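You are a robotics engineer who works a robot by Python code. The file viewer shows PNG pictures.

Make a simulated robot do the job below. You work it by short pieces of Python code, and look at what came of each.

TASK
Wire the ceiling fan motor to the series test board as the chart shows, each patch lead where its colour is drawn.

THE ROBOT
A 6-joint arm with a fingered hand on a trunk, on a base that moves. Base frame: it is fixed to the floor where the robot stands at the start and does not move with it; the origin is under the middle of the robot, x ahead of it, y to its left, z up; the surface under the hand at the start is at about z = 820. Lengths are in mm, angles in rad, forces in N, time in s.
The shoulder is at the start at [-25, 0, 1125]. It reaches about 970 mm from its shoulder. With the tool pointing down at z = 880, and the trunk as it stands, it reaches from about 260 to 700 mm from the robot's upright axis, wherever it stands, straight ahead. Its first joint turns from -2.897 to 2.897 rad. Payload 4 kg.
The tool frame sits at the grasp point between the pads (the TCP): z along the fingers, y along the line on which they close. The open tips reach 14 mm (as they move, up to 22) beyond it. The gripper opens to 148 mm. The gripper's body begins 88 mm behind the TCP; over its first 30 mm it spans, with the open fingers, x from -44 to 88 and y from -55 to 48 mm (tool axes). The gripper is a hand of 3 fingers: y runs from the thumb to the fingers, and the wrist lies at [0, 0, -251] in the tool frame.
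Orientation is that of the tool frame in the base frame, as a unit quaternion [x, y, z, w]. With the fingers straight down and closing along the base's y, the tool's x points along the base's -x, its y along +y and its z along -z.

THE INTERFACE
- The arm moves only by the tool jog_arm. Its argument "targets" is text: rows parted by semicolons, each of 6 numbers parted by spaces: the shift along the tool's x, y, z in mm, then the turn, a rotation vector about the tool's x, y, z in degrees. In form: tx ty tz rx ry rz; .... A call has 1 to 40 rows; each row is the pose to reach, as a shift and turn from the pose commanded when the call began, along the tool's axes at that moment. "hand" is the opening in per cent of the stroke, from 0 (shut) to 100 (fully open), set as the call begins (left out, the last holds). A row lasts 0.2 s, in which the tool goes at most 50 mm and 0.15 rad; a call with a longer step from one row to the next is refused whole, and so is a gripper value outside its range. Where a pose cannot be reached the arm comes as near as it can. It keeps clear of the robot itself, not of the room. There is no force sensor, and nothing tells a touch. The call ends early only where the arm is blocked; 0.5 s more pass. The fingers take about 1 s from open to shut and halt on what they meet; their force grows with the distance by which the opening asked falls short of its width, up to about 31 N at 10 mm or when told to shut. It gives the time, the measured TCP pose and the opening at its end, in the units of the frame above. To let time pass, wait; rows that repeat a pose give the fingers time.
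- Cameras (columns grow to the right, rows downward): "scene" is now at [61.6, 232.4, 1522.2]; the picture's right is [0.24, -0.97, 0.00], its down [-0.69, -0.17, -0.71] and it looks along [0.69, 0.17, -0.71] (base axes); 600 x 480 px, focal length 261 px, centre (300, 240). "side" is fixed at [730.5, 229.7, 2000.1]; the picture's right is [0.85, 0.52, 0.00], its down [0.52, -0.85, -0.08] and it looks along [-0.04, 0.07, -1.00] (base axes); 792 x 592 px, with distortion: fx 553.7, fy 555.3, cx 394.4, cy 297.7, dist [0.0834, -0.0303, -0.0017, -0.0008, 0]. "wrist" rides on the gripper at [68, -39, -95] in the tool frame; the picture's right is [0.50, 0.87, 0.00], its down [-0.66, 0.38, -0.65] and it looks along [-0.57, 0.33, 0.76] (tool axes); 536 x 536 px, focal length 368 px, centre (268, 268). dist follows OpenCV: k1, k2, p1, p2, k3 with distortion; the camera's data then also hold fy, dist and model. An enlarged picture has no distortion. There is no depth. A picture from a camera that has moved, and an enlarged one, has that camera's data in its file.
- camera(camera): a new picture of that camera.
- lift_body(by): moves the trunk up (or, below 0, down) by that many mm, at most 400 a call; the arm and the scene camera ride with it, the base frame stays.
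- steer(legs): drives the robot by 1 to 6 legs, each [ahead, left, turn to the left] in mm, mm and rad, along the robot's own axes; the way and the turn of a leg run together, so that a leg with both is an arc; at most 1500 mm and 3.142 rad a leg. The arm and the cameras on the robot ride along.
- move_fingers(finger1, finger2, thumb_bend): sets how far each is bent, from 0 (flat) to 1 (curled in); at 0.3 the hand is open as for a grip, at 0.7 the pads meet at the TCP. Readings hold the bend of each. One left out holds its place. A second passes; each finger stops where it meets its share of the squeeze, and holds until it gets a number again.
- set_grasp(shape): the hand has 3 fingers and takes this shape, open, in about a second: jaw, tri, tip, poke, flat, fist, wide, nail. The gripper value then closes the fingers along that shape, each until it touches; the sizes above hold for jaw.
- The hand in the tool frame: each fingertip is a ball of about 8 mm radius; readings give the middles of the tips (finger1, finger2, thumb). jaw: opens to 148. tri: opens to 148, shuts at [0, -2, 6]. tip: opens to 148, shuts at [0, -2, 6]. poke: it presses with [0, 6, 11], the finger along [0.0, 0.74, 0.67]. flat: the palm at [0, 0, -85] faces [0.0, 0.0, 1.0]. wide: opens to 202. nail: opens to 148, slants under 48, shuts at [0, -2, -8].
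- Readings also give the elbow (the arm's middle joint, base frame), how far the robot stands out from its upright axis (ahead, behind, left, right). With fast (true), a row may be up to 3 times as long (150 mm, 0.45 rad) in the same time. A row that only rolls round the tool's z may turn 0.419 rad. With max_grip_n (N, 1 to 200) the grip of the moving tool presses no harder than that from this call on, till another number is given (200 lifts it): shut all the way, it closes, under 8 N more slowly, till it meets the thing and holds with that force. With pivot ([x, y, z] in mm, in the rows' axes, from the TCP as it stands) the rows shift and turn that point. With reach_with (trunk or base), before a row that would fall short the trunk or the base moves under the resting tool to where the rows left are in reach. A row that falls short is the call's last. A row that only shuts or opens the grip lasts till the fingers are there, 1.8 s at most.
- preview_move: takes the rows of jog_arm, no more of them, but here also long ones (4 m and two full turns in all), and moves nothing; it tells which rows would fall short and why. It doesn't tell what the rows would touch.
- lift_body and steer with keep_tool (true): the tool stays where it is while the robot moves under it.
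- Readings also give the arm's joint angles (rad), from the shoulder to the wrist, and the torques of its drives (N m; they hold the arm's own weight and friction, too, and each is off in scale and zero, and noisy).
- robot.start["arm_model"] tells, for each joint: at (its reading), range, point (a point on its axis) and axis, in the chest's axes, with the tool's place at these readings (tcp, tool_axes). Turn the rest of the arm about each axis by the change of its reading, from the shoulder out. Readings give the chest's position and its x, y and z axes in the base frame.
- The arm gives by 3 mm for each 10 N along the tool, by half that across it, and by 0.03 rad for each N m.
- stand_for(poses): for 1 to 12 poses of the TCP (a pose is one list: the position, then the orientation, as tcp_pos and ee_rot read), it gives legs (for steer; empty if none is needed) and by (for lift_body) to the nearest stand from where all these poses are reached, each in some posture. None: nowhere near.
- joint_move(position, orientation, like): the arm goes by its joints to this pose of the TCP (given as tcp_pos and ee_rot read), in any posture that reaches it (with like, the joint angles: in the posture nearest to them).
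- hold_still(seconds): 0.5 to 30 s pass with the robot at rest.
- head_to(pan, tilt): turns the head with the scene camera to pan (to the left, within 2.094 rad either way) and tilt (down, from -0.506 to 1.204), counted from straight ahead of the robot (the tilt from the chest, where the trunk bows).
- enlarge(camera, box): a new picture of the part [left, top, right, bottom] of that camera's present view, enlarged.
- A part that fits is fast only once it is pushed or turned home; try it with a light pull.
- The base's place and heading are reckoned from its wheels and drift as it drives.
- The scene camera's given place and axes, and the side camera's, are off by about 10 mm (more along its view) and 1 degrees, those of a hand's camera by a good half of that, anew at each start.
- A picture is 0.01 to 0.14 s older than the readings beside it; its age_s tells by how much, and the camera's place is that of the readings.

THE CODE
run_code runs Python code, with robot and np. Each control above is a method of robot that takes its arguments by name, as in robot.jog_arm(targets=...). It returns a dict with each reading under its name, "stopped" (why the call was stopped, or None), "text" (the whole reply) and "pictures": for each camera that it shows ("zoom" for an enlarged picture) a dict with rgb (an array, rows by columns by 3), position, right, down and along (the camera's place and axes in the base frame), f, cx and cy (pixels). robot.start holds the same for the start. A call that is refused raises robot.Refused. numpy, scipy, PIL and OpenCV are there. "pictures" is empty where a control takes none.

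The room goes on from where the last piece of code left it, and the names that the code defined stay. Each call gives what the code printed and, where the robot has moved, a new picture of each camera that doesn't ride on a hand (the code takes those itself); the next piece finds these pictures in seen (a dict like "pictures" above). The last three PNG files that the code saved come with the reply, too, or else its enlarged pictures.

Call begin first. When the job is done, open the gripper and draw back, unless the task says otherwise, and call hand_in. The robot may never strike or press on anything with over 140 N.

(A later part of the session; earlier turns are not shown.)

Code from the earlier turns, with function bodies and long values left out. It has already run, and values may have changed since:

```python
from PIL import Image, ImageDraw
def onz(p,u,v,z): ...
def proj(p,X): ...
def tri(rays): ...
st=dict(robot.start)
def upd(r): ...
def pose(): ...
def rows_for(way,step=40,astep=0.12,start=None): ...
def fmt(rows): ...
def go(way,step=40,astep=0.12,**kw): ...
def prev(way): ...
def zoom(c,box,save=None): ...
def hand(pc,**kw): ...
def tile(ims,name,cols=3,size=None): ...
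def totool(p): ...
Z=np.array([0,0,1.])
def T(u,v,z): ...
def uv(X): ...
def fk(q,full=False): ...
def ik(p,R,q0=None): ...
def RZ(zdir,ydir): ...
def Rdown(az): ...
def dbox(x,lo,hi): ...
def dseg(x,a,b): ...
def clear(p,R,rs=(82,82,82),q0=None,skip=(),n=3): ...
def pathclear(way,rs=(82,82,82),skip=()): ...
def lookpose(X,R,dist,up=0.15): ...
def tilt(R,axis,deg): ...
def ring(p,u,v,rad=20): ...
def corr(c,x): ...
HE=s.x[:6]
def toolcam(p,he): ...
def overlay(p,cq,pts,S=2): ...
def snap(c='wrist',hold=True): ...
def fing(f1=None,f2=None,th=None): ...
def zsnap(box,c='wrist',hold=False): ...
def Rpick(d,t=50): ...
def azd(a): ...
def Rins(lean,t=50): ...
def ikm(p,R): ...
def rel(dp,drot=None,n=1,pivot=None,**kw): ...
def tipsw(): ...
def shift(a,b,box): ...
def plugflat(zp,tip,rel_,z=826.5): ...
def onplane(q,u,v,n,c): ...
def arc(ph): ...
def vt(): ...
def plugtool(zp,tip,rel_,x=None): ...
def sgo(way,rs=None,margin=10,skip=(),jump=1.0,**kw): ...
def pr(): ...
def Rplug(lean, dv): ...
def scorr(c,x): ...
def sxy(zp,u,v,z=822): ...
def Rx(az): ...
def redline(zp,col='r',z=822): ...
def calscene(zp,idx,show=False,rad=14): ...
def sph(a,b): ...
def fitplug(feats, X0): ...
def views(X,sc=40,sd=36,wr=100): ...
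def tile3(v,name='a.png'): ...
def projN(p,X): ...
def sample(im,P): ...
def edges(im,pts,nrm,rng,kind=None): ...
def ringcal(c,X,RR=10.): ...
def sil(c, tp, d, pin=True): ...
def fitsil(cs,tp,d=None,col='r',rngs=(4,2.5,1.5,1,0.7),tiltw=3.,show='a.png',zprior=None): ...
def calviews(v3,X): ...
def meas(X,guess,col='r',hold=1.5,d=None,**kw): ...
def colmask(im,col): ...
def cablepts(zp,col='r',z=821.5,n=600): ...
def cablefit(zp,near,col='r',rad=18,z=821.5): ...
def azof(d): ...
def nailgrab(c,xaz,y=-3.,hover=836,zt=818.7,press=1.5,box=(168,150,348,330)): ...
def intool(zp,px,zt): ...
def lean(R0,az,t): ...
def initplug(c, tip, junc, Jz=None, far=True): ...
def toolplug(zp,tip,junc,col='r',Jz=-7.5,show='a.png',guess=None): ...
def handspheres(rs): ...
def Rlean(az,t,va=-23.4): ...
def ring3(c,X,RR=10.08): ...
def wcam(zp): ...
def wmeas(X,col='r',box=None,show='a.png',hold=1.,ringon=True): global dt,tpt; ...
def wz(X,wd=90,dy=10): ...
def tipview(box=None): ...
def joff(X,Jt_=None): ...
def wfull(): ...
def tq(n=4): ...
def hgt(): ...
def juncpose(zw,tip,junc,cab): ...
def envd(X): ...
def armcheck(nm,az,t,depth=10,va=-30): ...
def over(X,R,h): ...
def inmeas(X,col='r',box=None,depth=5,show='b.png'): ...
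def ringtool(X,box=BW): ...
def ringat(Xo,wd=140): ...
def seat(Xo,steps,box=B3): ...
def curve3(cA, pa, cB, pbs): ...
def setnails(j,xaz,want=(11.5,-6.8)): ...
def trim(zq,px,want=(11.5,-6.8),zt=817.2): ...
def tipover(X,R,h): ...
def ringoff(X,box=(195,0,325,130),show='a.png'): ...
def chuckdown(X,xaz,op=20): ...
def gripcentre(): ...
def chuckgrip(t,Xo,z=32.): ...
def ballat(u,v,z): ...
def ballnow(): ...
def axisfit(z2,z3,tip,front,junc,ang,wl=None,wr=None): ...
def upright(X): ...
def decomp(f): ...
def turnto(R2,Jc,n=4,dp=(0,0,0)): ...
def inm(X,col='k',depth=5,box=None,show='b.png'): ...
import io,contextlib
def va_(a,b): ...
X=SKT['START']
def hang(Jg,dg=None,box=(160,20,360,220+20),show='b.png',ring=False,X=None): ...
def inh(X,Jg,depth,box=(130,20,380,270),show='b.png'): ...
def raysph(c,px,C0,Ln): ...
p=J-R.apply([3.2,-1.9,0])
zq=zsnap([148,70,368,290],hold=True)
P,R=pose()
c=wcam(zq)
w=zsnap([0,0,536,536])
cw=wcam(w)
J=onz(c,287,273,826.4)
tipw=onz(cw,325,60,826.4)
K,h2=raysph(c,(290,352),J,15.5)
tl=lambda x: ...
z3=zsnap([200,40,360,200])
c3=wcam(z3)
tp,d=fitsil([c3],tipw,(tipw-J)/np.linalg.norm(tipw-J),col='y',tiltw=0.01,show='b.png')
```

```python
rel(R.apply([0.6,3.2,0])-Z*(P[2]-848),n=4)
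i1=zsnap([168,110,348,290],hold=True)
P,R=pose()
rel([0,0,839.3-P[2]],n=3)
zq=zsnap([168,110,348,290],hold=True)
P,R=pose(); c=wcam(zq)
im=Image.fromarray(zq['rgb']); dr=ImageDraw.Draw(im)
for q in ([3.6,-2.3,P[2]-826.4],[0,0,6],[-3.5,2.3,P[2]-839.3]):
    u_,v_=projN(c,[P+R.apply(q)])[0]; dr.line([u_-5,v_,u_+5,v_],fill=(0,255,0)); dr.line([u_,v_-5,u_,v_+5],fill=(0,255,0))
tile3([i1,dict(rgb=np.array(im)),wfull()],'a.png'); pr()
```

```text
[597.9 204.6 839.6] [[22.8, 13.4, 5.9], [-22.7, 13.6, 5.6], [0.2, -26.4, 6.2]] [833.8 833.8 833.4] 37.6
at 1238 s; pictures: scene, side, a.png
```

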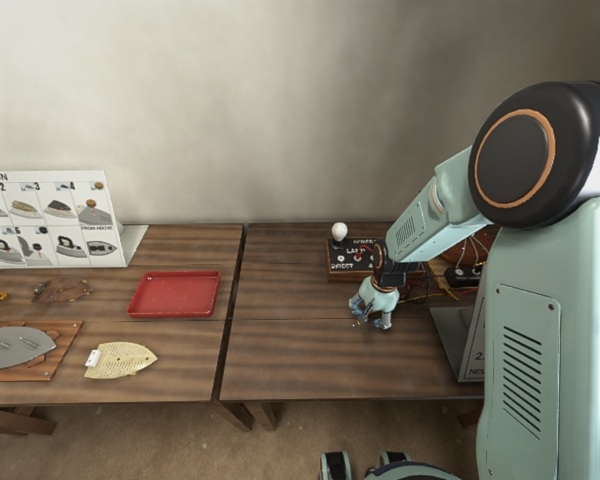

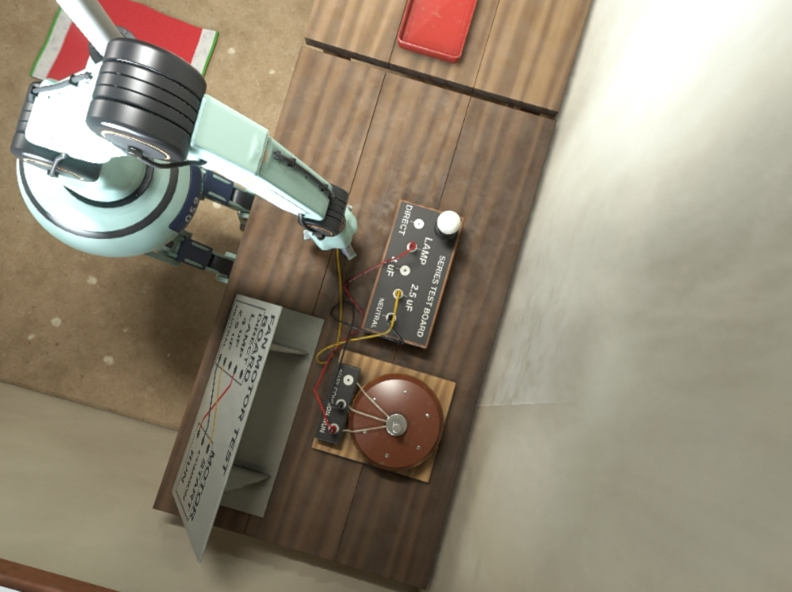

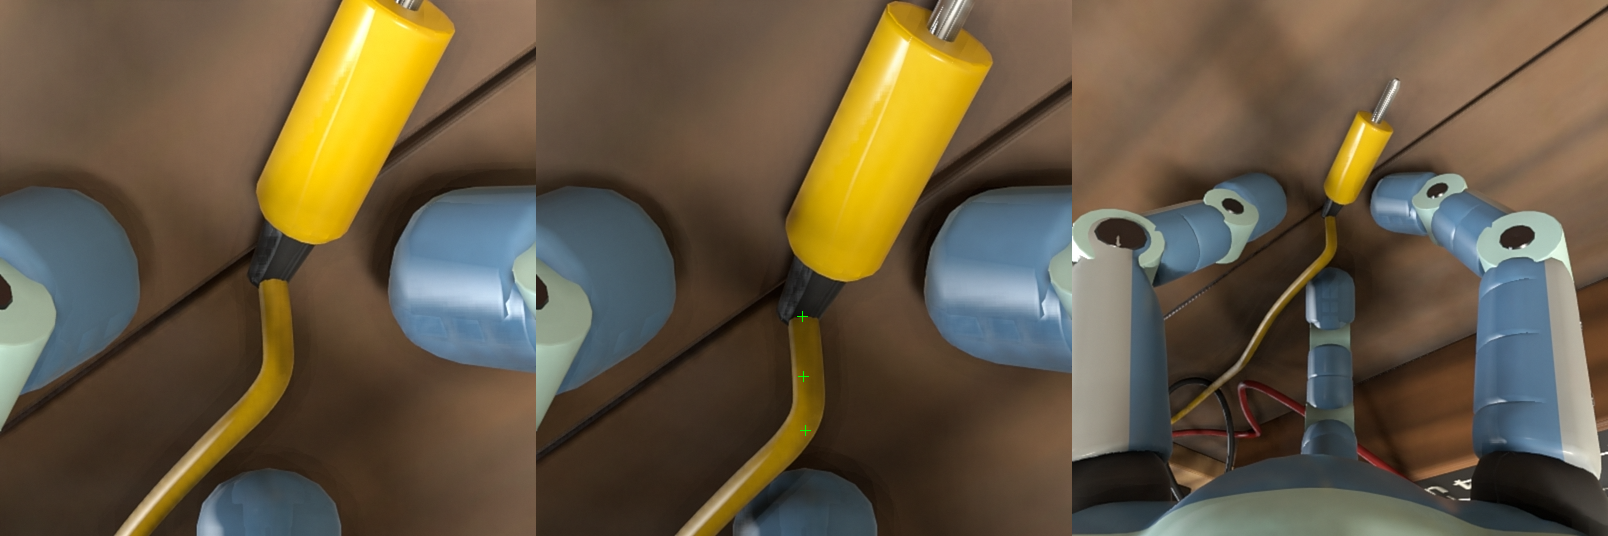

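```python
hand(0,max_grip_n=5)
i1=zsnap([168,110,348,290],hold=True); pr()
rel([0,0,20],n=4)
i2=zsnap([168,110,348,290],hold=True); pr()
rel([0,0,20],n=4)
i3=zsnap([168,110,348,290],hold=True); pr()
tile3([i1,i2,i3],'a.png')
```

```text
tip 0 w 0.1 [0.68, 0.68, 0.7] [[8.9, 6.0, 7.2], [-8.4, 6.0, 7.8], [0.3, -6.0, 8.4]]
[597.8 204.6 839.7] [[8.7, 5.9, 7.0], [-6.8, 5.4, 7.9], [0.4, -5.8, 7.6]] [832.7 831.8 832.1] 0.1
[599.  206.3 860.8] [[7.3, 5.2, 6.6], [-6.8, 5.4, 7.9], [0.4, -5.8, 7.6]] [854.2 852.9 853.2] 0.1
[599.3 206.6 879.7] [[7.3, 5.2, 6.6], [-6.8, 5.4, 7.9], [0.4, -5.8, 7.6]] [873.1 871.8 872.1] 0.1
at 1244 s; pictures: scene, side, a.png
```

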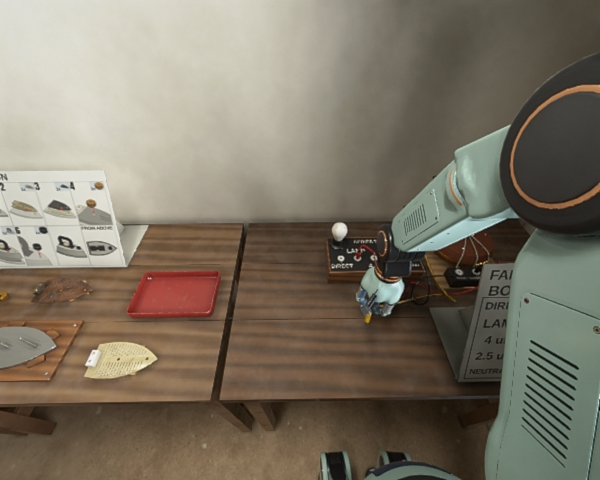

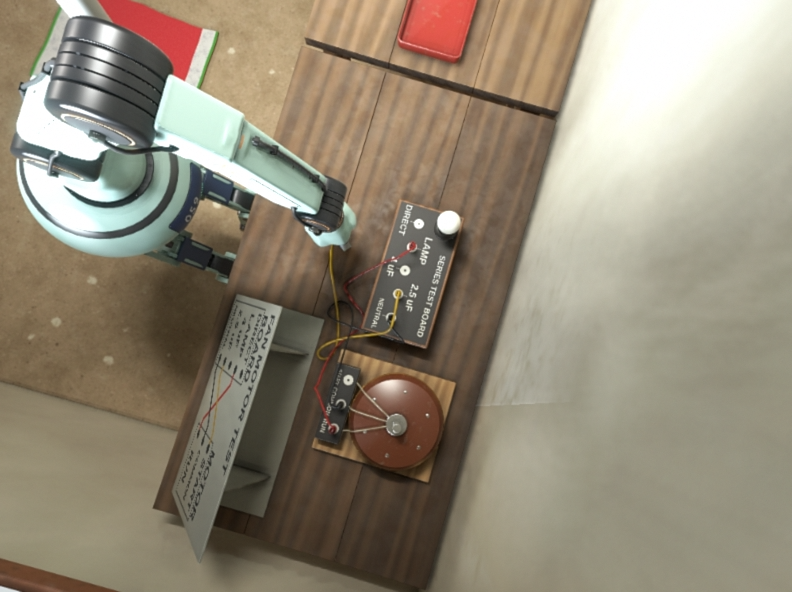

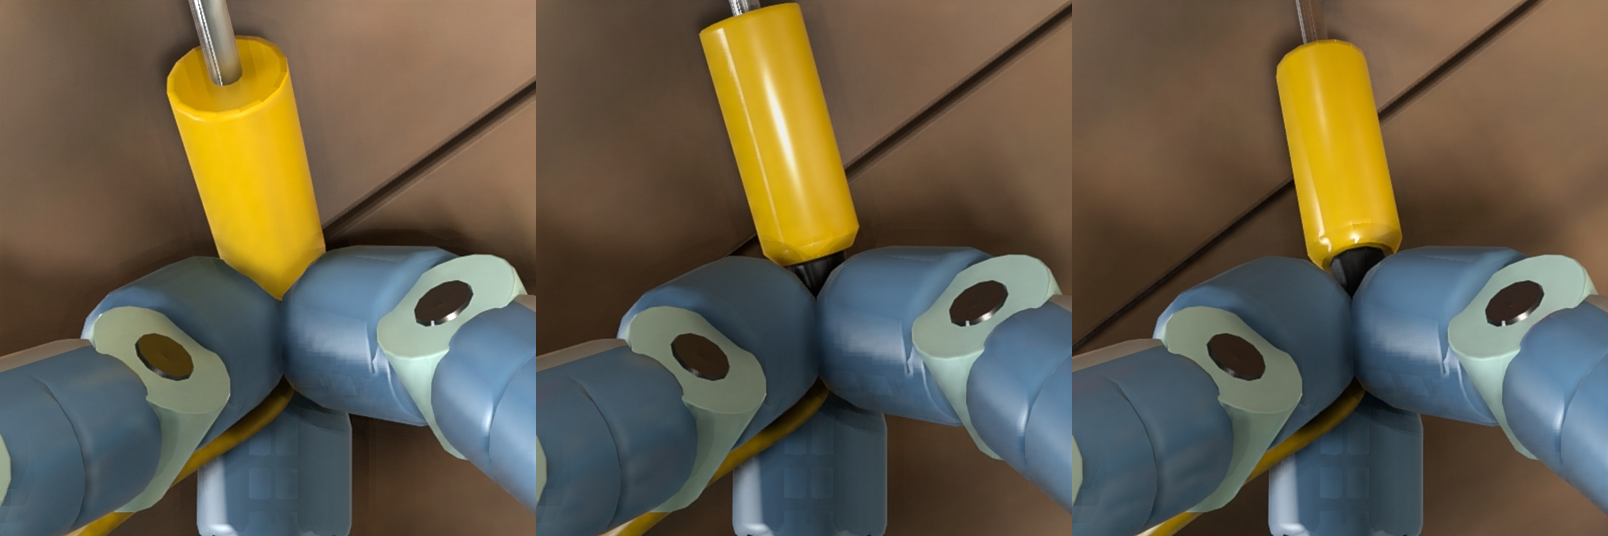

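```python
rel(np.array([0,0,30])+azd(140)*8,n=5)
upd(robot.hold_still(seconds=1.0))
i1=zsnap([168,90,348,270]); pr()
s2=zsnap([340,265,420,329],'scene')
tile3([i1,wfull(),s2],'a.png')
```

```text
[591.8 210.2 909.5] [[7.3, 5.2, 6.6], [-6.8, 5.4, 7.9], [0.4, -5.8, 7.6]] [902.9 901.6 901.9] 0.1
at 1246 s; pictures: scene, side, a.png
```

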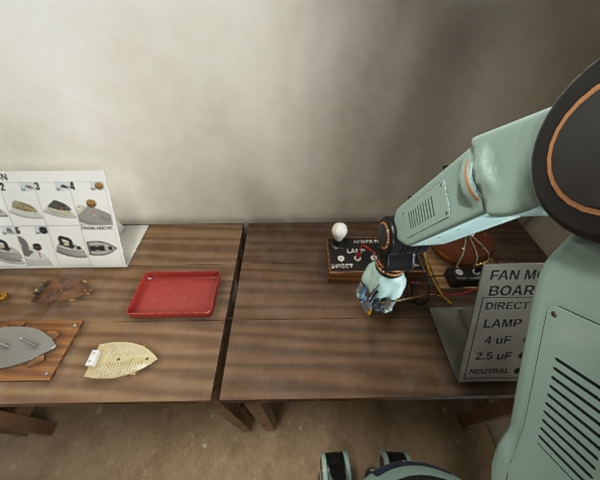

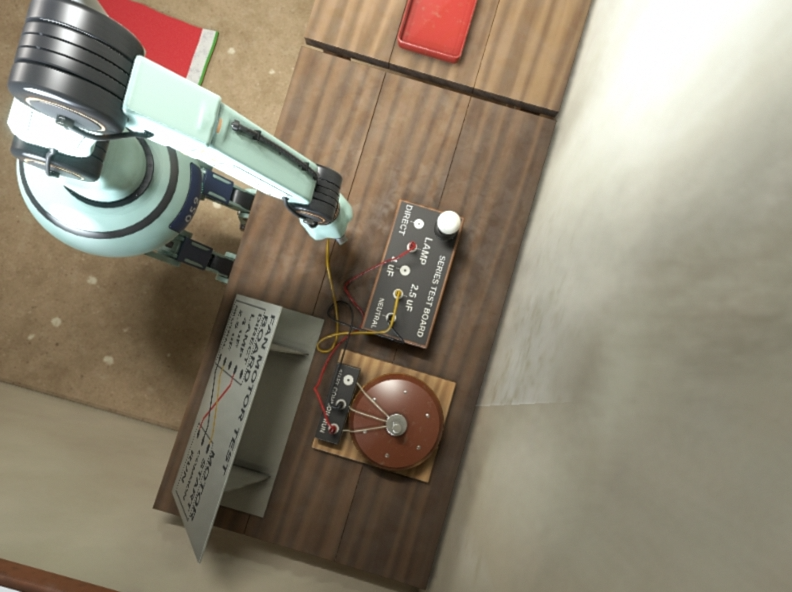

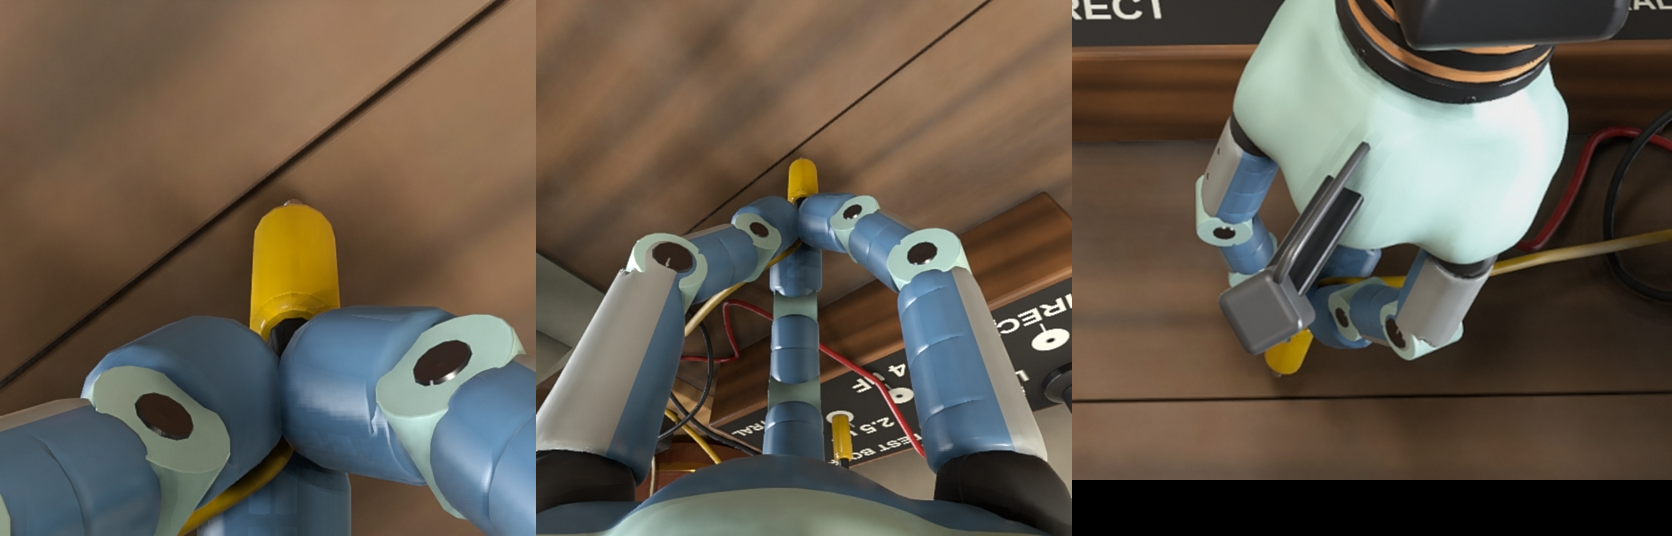

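```python
P,R=pose(); ims=[]
rel([0,0,894-P[2]],n=3); upd(robot.hold_still(seconds=0.6)); z0=pose()[0][2]; print(z0,tq(2))
cum=0
for k in range(5):
    rel([0,0,-1.5]); cum+=1.5
    ims.append(zsnap([218,140,308,230],hold=True)); print(cum,round(z0-pose()[0][2],1),tq(2),st['fingertips'])
tile3([ims[0],ims[2],ims[4]],'a.png')
```

```text
895.7 [ -0.  -15.6  -0.2  -4.4   0.    0.   -0.1]
1.5 1.5 [  0.  -15.6   0.2  -4.7  -0.1  -0.   -0.1] [[7.3, 5.2, 6.6], [-6.8, 5.4, 7.9], [0.4, -5.8, 7.6]]
3.0 3.9 [ -0.  -15.7   0.2  -4.2  -0.1  -0.   -0.1] [[7.3, 5.2, 6.6], [-6.8, 5.4, 7.9], [0.4, -5.8, 7.6]]
4.5 4.5 [ -0.5 -15.8  -0.3  -4.1  -0.1  -0.   -0.1] [[7.3, 5.2, 6.6], [-6.8, 5.4, 7.9], [0.4, -5.8, 7.6]]
6.0 7.5 [ -0.1 -15.3   0.1  -4.4  -0.   -0.   -0.1] [[7.3, 5.2, 6.6], [-6.8, 5.4, 7.9], [0.4, -5.8, 7.6]]
7.5 7.2 [  0.2 -14.9  -0.1  -3.9  -0.1  -0.   -0.1] [[7.2, 5.0, 6.5], [-6.8, 5.4, 7.9], [0.4, -5.8, 7.6]]
at 1259 s; pictures: scene, side, a.png
```

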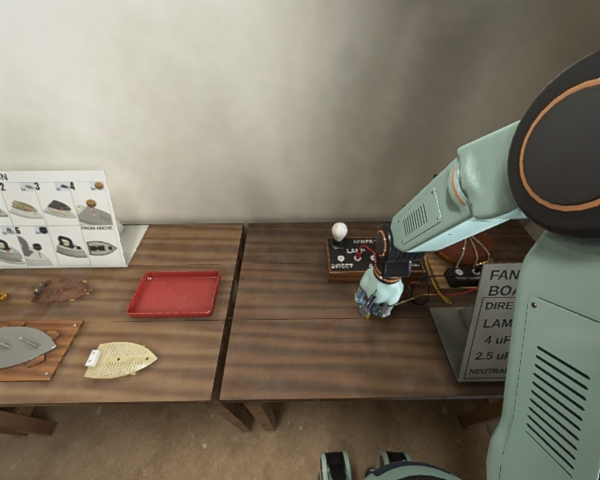

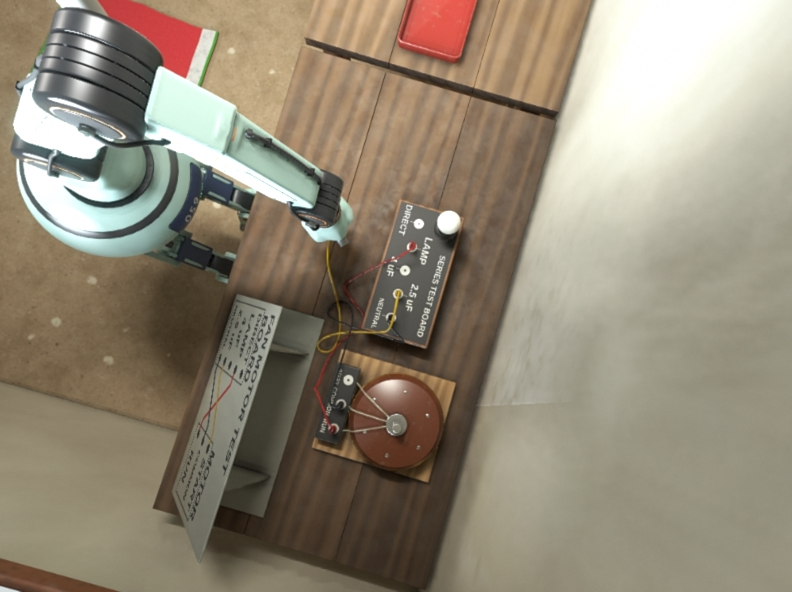

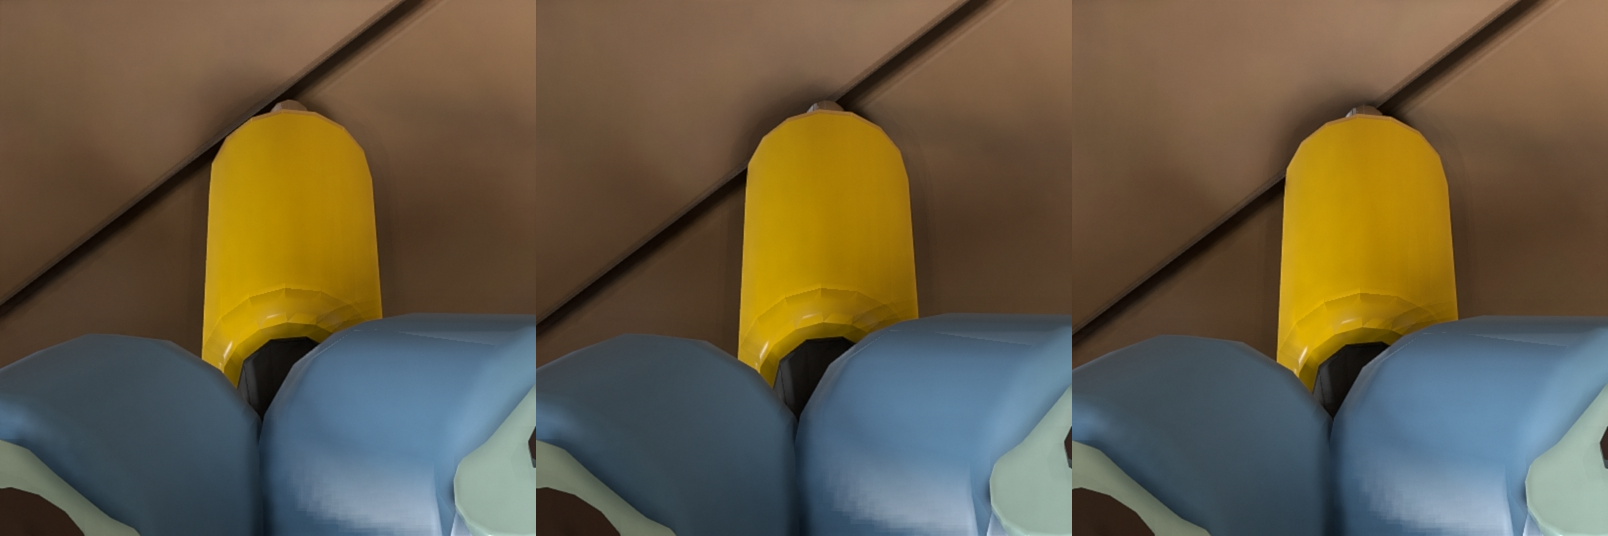

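```python
rel([0,0,-1.5]); i1=zsnap([218,140,308,230],hold=True); print(round(z0-pose()[0][2],1),tq(3),st['fingertips'])
rel([0,0,15],n=3); i2=zsnap([218,140,308,230],hold=True); print(round(z0-pose()[0][2],1),tq(2),st['fingertips'])
tile3([i1,i2],'a.png')
```

```text
8.1 [ -0.1 -14.2  -0.1  -3.7  -0.1  -0.   -0.1] [[7.2, 5.0, 6.5], [-6.8, 5.4, 7.9], [0.4, -5.8, 7.6]]
-4.1 [ -0.  -15.5   0.3  -4.6  -0.   -0.1  -0.1] [[7.2, 5.0, 6.5], [-6.8, 5.4, 7.9], [0.4, -5.8, 7.6]]
at 1264 s; pictures: scene, side, a.png
```

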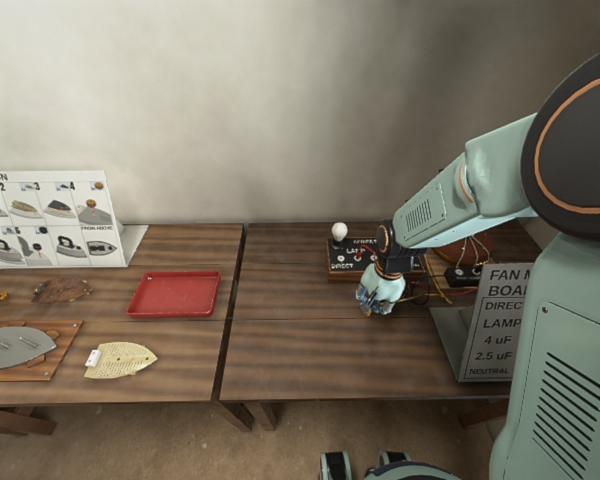

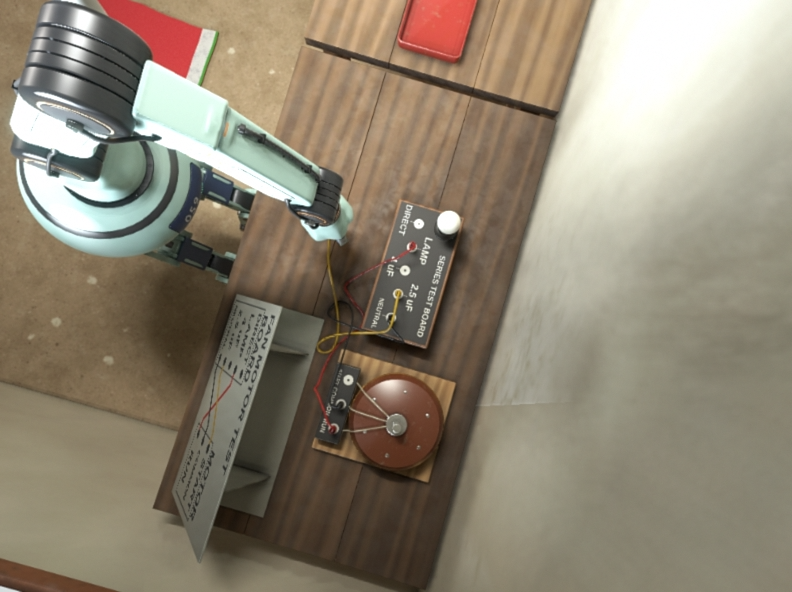

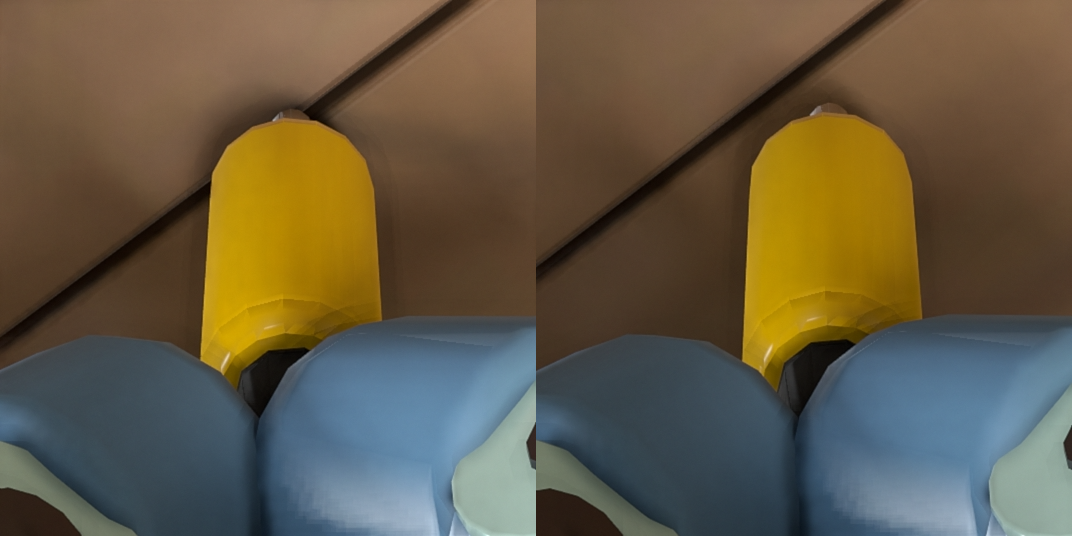

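```python
ct=toolcam(i2,HE)
tt=onplane(ct,292,116,np.array([0,0,1.]),69.3); print('tip tool',tt)
ts=onplane(ct,290,372,np.array([0,0,1.]),25.3); print('shoulder tool',ts)
P,R=pose(); Jt=tt-54.5*R.inv().apply(-Z); print('Jt',Jt)
LA=115; RL=Rlean(LA,25,-30); print(azof(Rlean(LA,0,-30).apply([1,0,0])))
r=sgo([(T(612,205,985),Rx(105)),(T(650,145,1045),Rlean(125,8,-30)),(T(685,60,1062),Rlean(120,15,-30))],step=15)
w1=wfull()
r=sgo([(T(705,-20,1050),Rlean(LA,22,-30)),(T(712,-78,1010),RL)],step=15)
upd(robot.hold_still(seconds=1.0))
s2=zsnap([350,190,510,318],'scene')
tile3([w1,wfull(),s2],'a.png'); pr()
```

```text
tip tool [ 3.   2.7 69.3]
shoulder tool [ 4.4  1.4 25.3]
Jt [ 3.3  2.7 14.8]
85.0
check ((56.3, 'kn', 'chart'), np.float64(0.0), np.float64(0.12), [0.16, 0.22, 0.0, 1.81, -0.24, 0.83, -0.01])
at [ 645.3  233.6 1063.6] err [-1.3 -0.5  1.6] ang 0.005 w 0.1 q [0.162, 0.213, 0.0, 1.817, -0.25, 0.831, -0.003]
check ((53.8, 'prox', 'chart'), np.float64(0.0), np.float64(0.13), [0.35, 0.4, 0.0, 1.74, -0.46, 0.61, 0.09])
at [ 708.2  107.9 1009.8] err [ 0.1  0.2 -0.2] ang 0.005 w 0.1 q [0.349, 0.403, 0.0, 1.738, -0.469, 0.614, 0.094]
[ 712.2  -77.7 1009.9] [[7.2, 5.0, 6.5], [-6.8, 5.4, 7.9], [-0.6, -6.1, 8.1]] [1002.4 1006.4 1001.5] 0.1
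at 1272 s; pictures: scene, side, a.png
```

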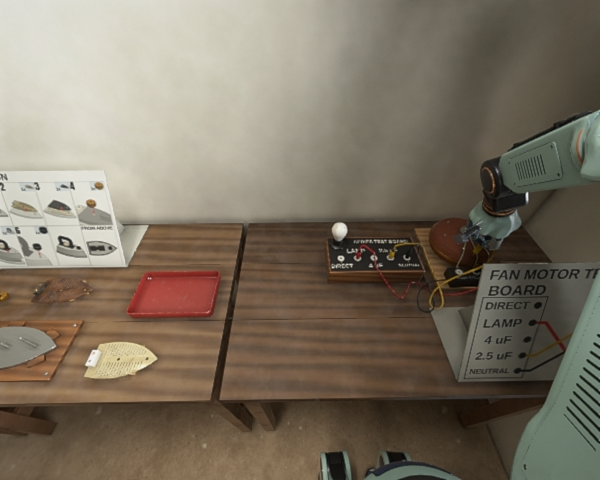

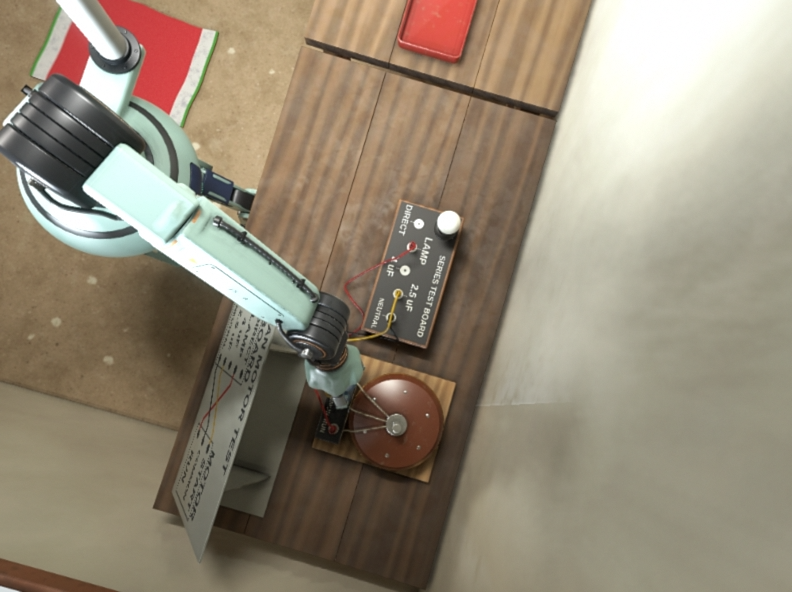

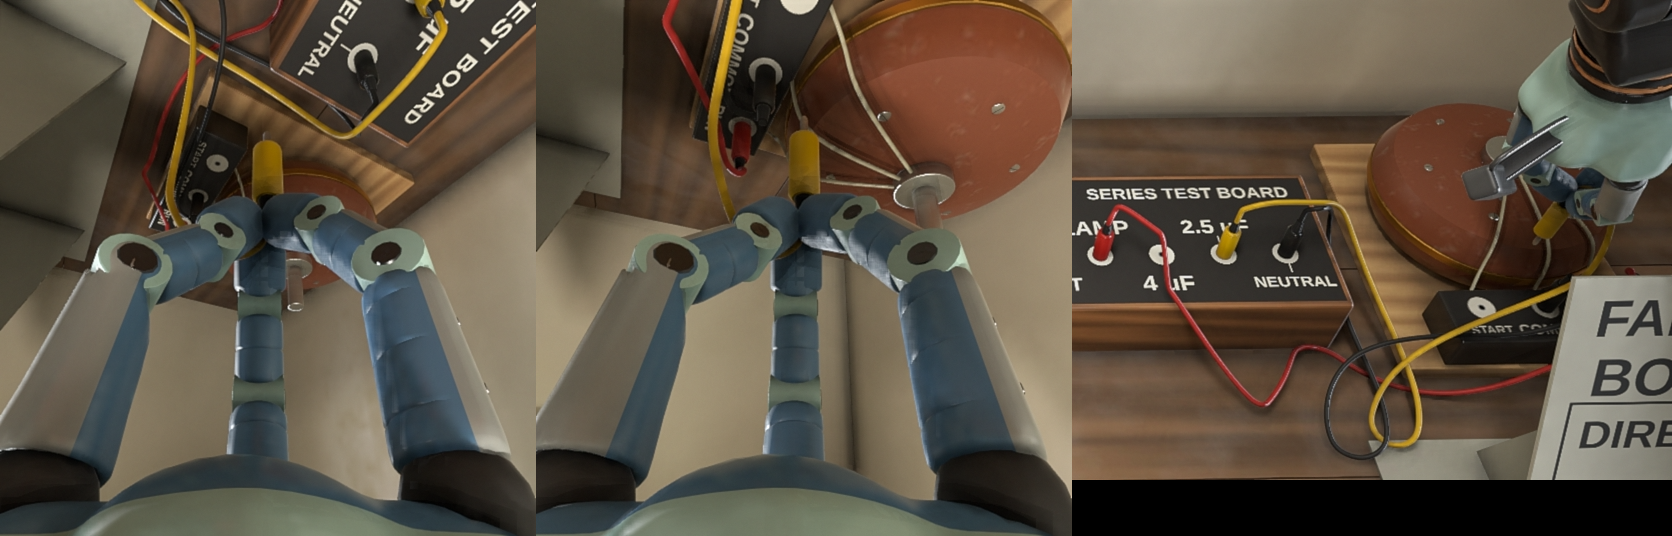

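```python
P,R=pose()
tpt=Jt+54.5*RL.inv().apply(-Z); print(tpt)
r=sgo([(tipover(X,RL,35),RL),(tipover(X,RL,8),RL)],step=8,margin=5)
upd(robot.hold_still(seconds=1.0))
e,im=ringoff(X,box=(210,55,330,175))
tile3([im,wfull()],'a.png')
```

```text
[23.3 -8.8 64.2]
check ((36.4, 'tip', 'plugCOMMON'), np.float64(0.0), np.float64(0.11), [0.33, 0.49, 0.0, 1.81, -0.61, 0.48, 0.27])
at [700.3 115.3 946.6] err [-0.5  0.5  0.9] ang 0.008 w 0.1 q [0.335, 0.485, 0.0, 1.815, -0.597, 0.475, 0.26]
ring off [-1.4  0.8  2. ] n 68 med 0.048
tip-ring [1.6, 0.09, 6.68] toward cam -0.59 right 1.49
at 1276 s; pictures: scene, side, a.png
```

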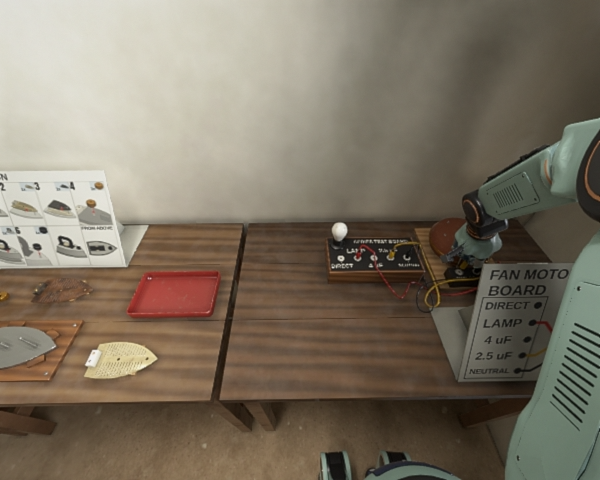

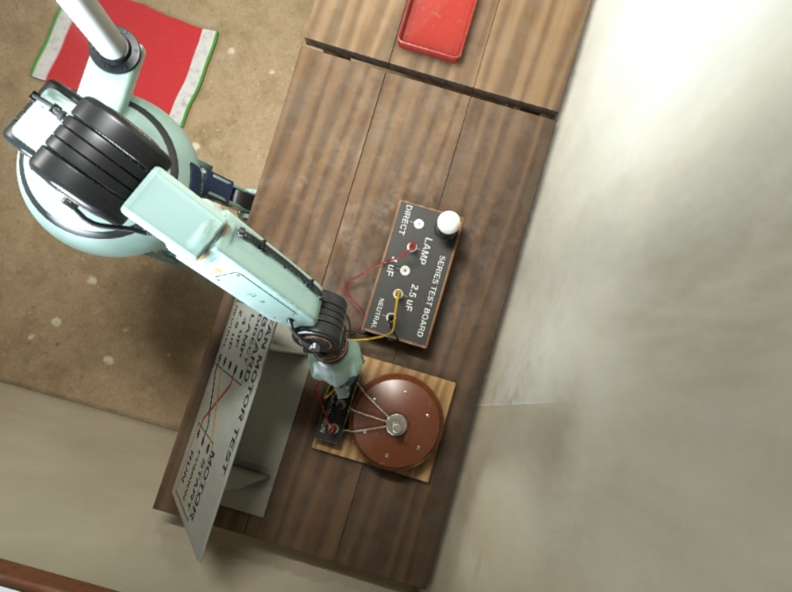

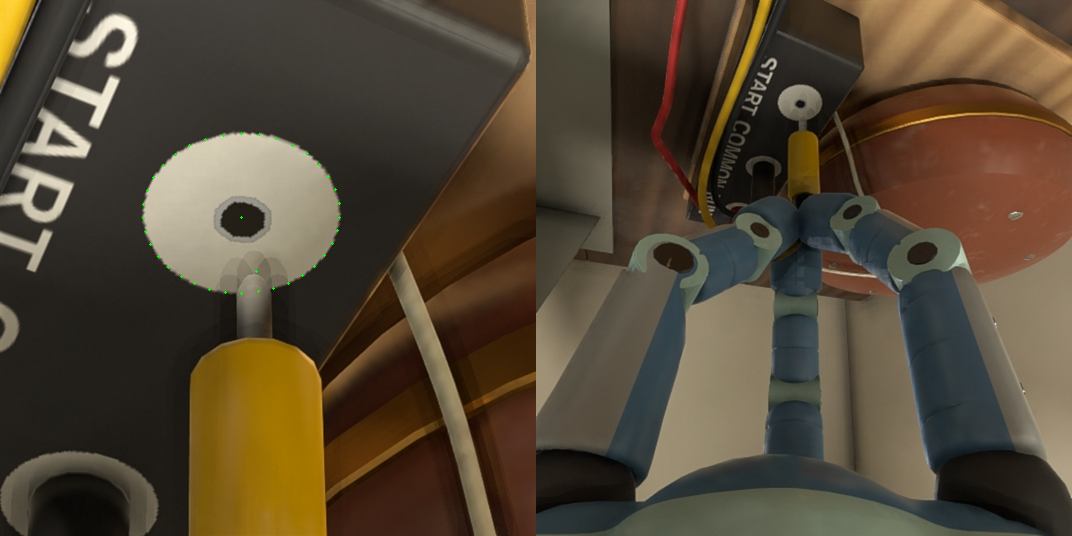

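```python
BT2=[230,80,300,150]
rel(1.7*azd(LA)-1.25*azd(LA-90)-4*Z,n=3); upd(robot.hold_still(seconds=0.8))
e,im=ringoff(X,box=(210,55,330,175)); ims=[zsnap(BT2)]
rel(-1.5*Z); upd(robot.hold_still(seconds=0.6)); ims.append(zsnap(BT2))
rel(-1.2*Z); upd(robot.hold_still(seconds=0.6)); ims.append(zsnap(BT2))
e,im=ringoff(X,box=(210,55,330,175))
tile3(ims,'a.png')
```

```text
ring off [-2.1  0.1  0.9] n 68 med 0.039
tip-ring [0.22, 1.19, 2.8] toward cam 0.99 right 0.7
ring off [-2.   0.8  2.9] n 63 med 0.038
tip-ring [0.17, 0.72, -0.77] toward cam 0.58 right 0.46
at 1281 s; pictures: scene, side, a.png
```

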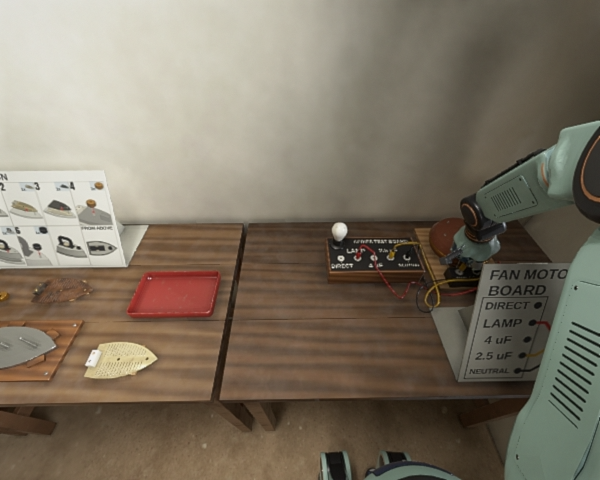

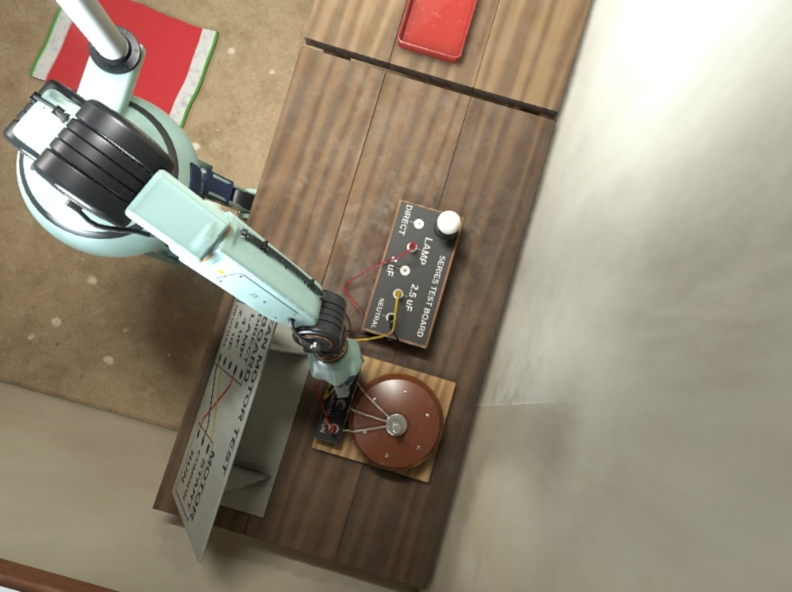

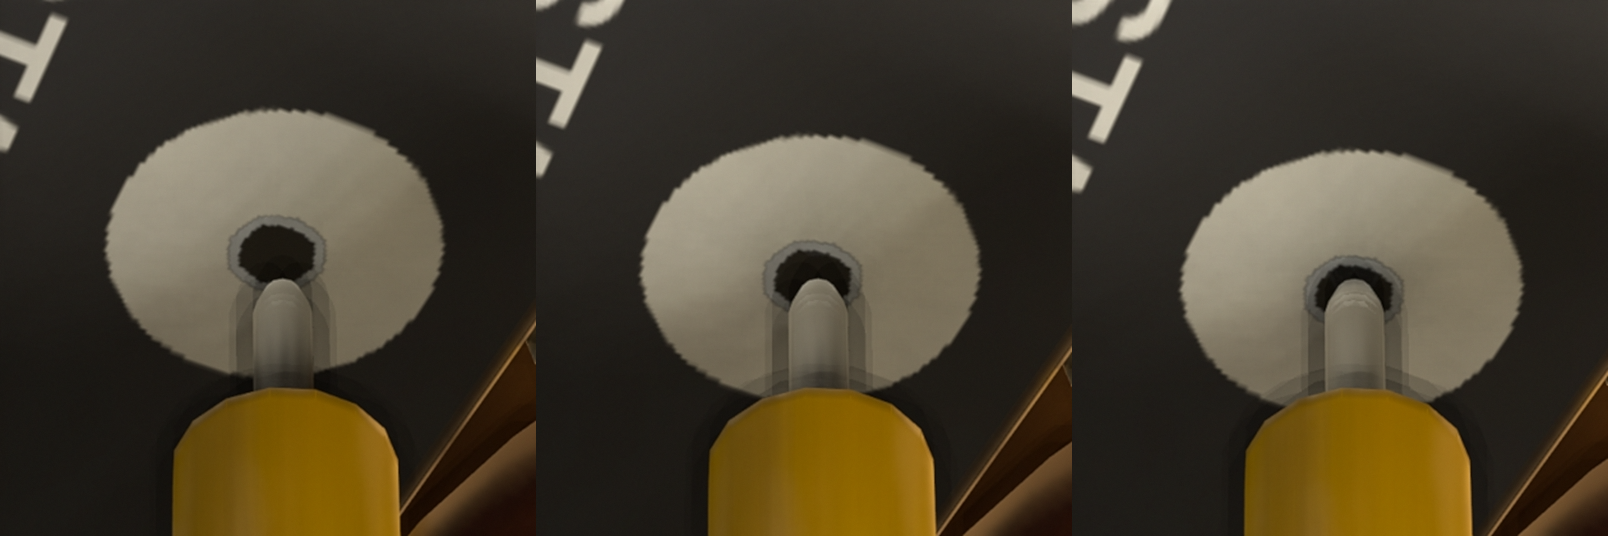

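```python
ims=[]
for dz in (1.2,1.2,1.2):
    rel(-dz*Z); upd(robot.hold_still(seconds=0.6)); ims.append(zsnap(BT2))
e,im=ringoff(X,box=(210,55,330,175))
tile3(ims,'a.png'); print(tq(2))
```

```text
ring off [-1.2  0.9  0.9] n 58 med 0.035
tip-ring [0.19, 0.75, -3.64] toward cam 0.6 right 0.49
[  1.1 -18.8  -0.   -5.7  -0.3  -0.2  -0.1]
at 1286 s; pictures: scene, side, a.png
```

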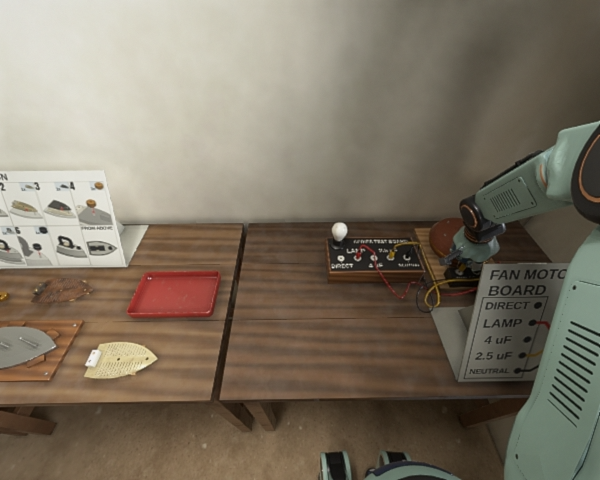

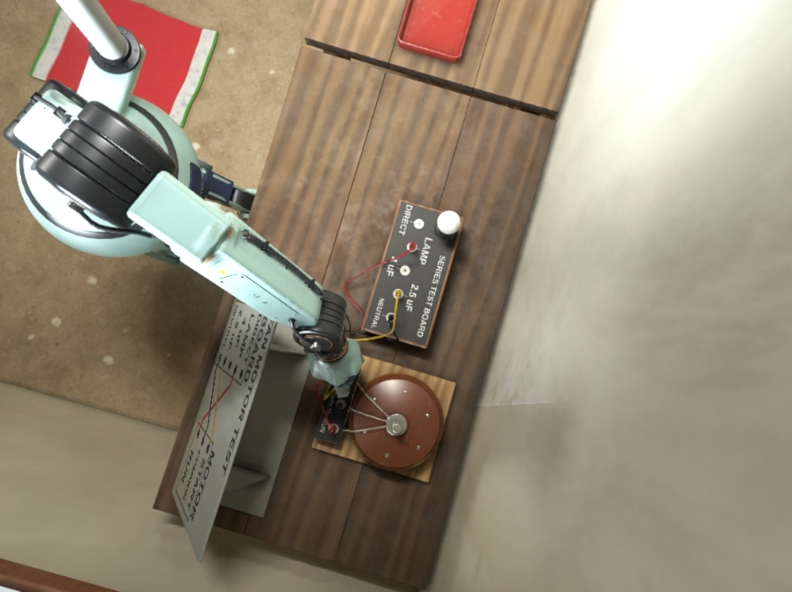

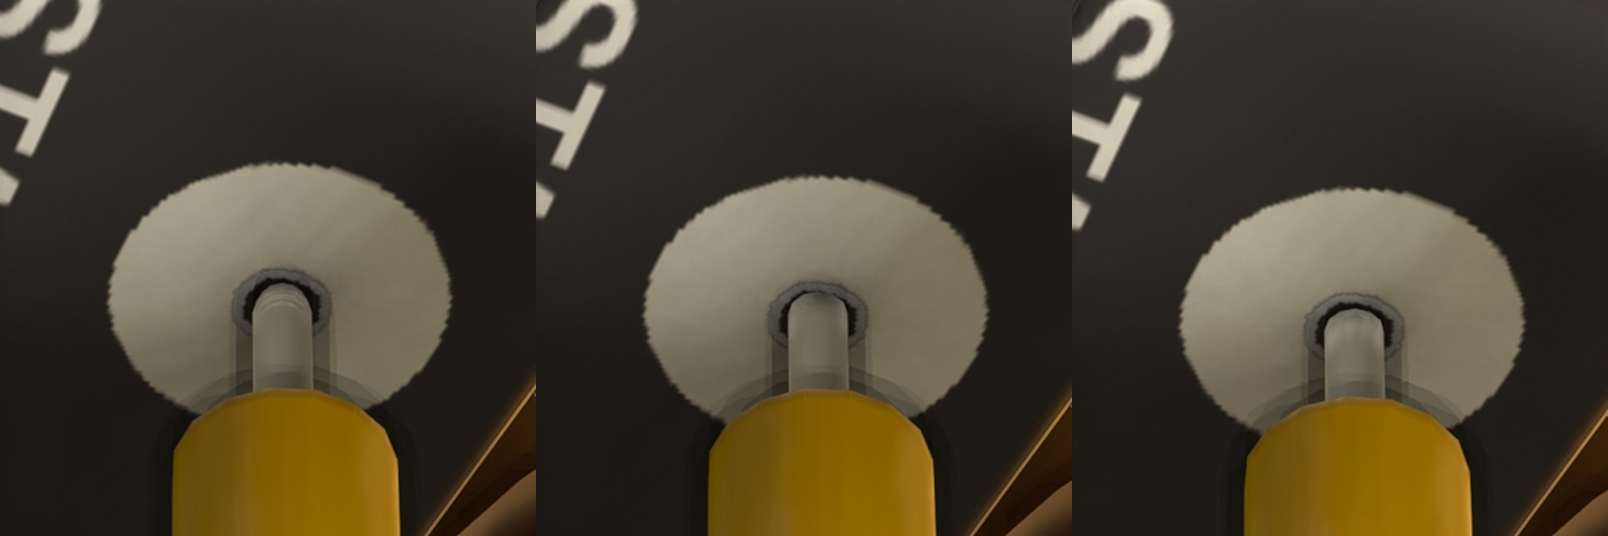

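```python
ims=[]
def joff2(X,box):
    zw=zsnap(box,hold=True); c=wcam(zw); P,R=pose()
    with contextlib.redirect_stdout(io.StringIO()): Xr=ring3(c,X)
    o=P+R.apply(Jt)-Xr; print('ring',uv(Xr-X),'junction-ring',uv(o),st['joint torques'][:4],st['fingertips']); return o,zw
BX=[205,85,325,205]
o,zw=joff2(X,BX)
for t in (17,10):
    P,R=pose(); R2=Rlean(LA,t,-30)
    rel(np.r_[-o[:2]*0.5,-1.0],drot=(R2*R.inv()).as_rotvec(),n=6,pivot=Jt)
    o,zw=joff2(X,BX); ims.append(zw)
tile3(ims,'a.png')
```

```text
ring [-1.2  0.9  0.9] junction-ring [-0.2  0.5 50.9] [0.86, -19.17, -0.37, -5.89] [[7.2, 5.0, 6.5], [-6.8, 5.4, 7.9], [-0.6, -5.5, 6.4]]
ring [-2.7  0.4  2.4] junction-ring [ 0.4  0.6 49.9] [0.99, -19.55, -0.04, -5.37] [[7.2, 5.0, 6.5], [-6.8, 5.4, 7.9], [-0.6, -5.5, 6.4]]
ring [-1.7 -0.1  2.2] junction-ring [-1.1  0.6 48.7] [0.94, -19.61, 0.44, -6.05] [[7.2, 5.0, 6.5], [-6.8, 5.4, 7.9], [-0.6, -5.5, 6.4]]
at 1290 s; pictures: scene, side, a.png
```

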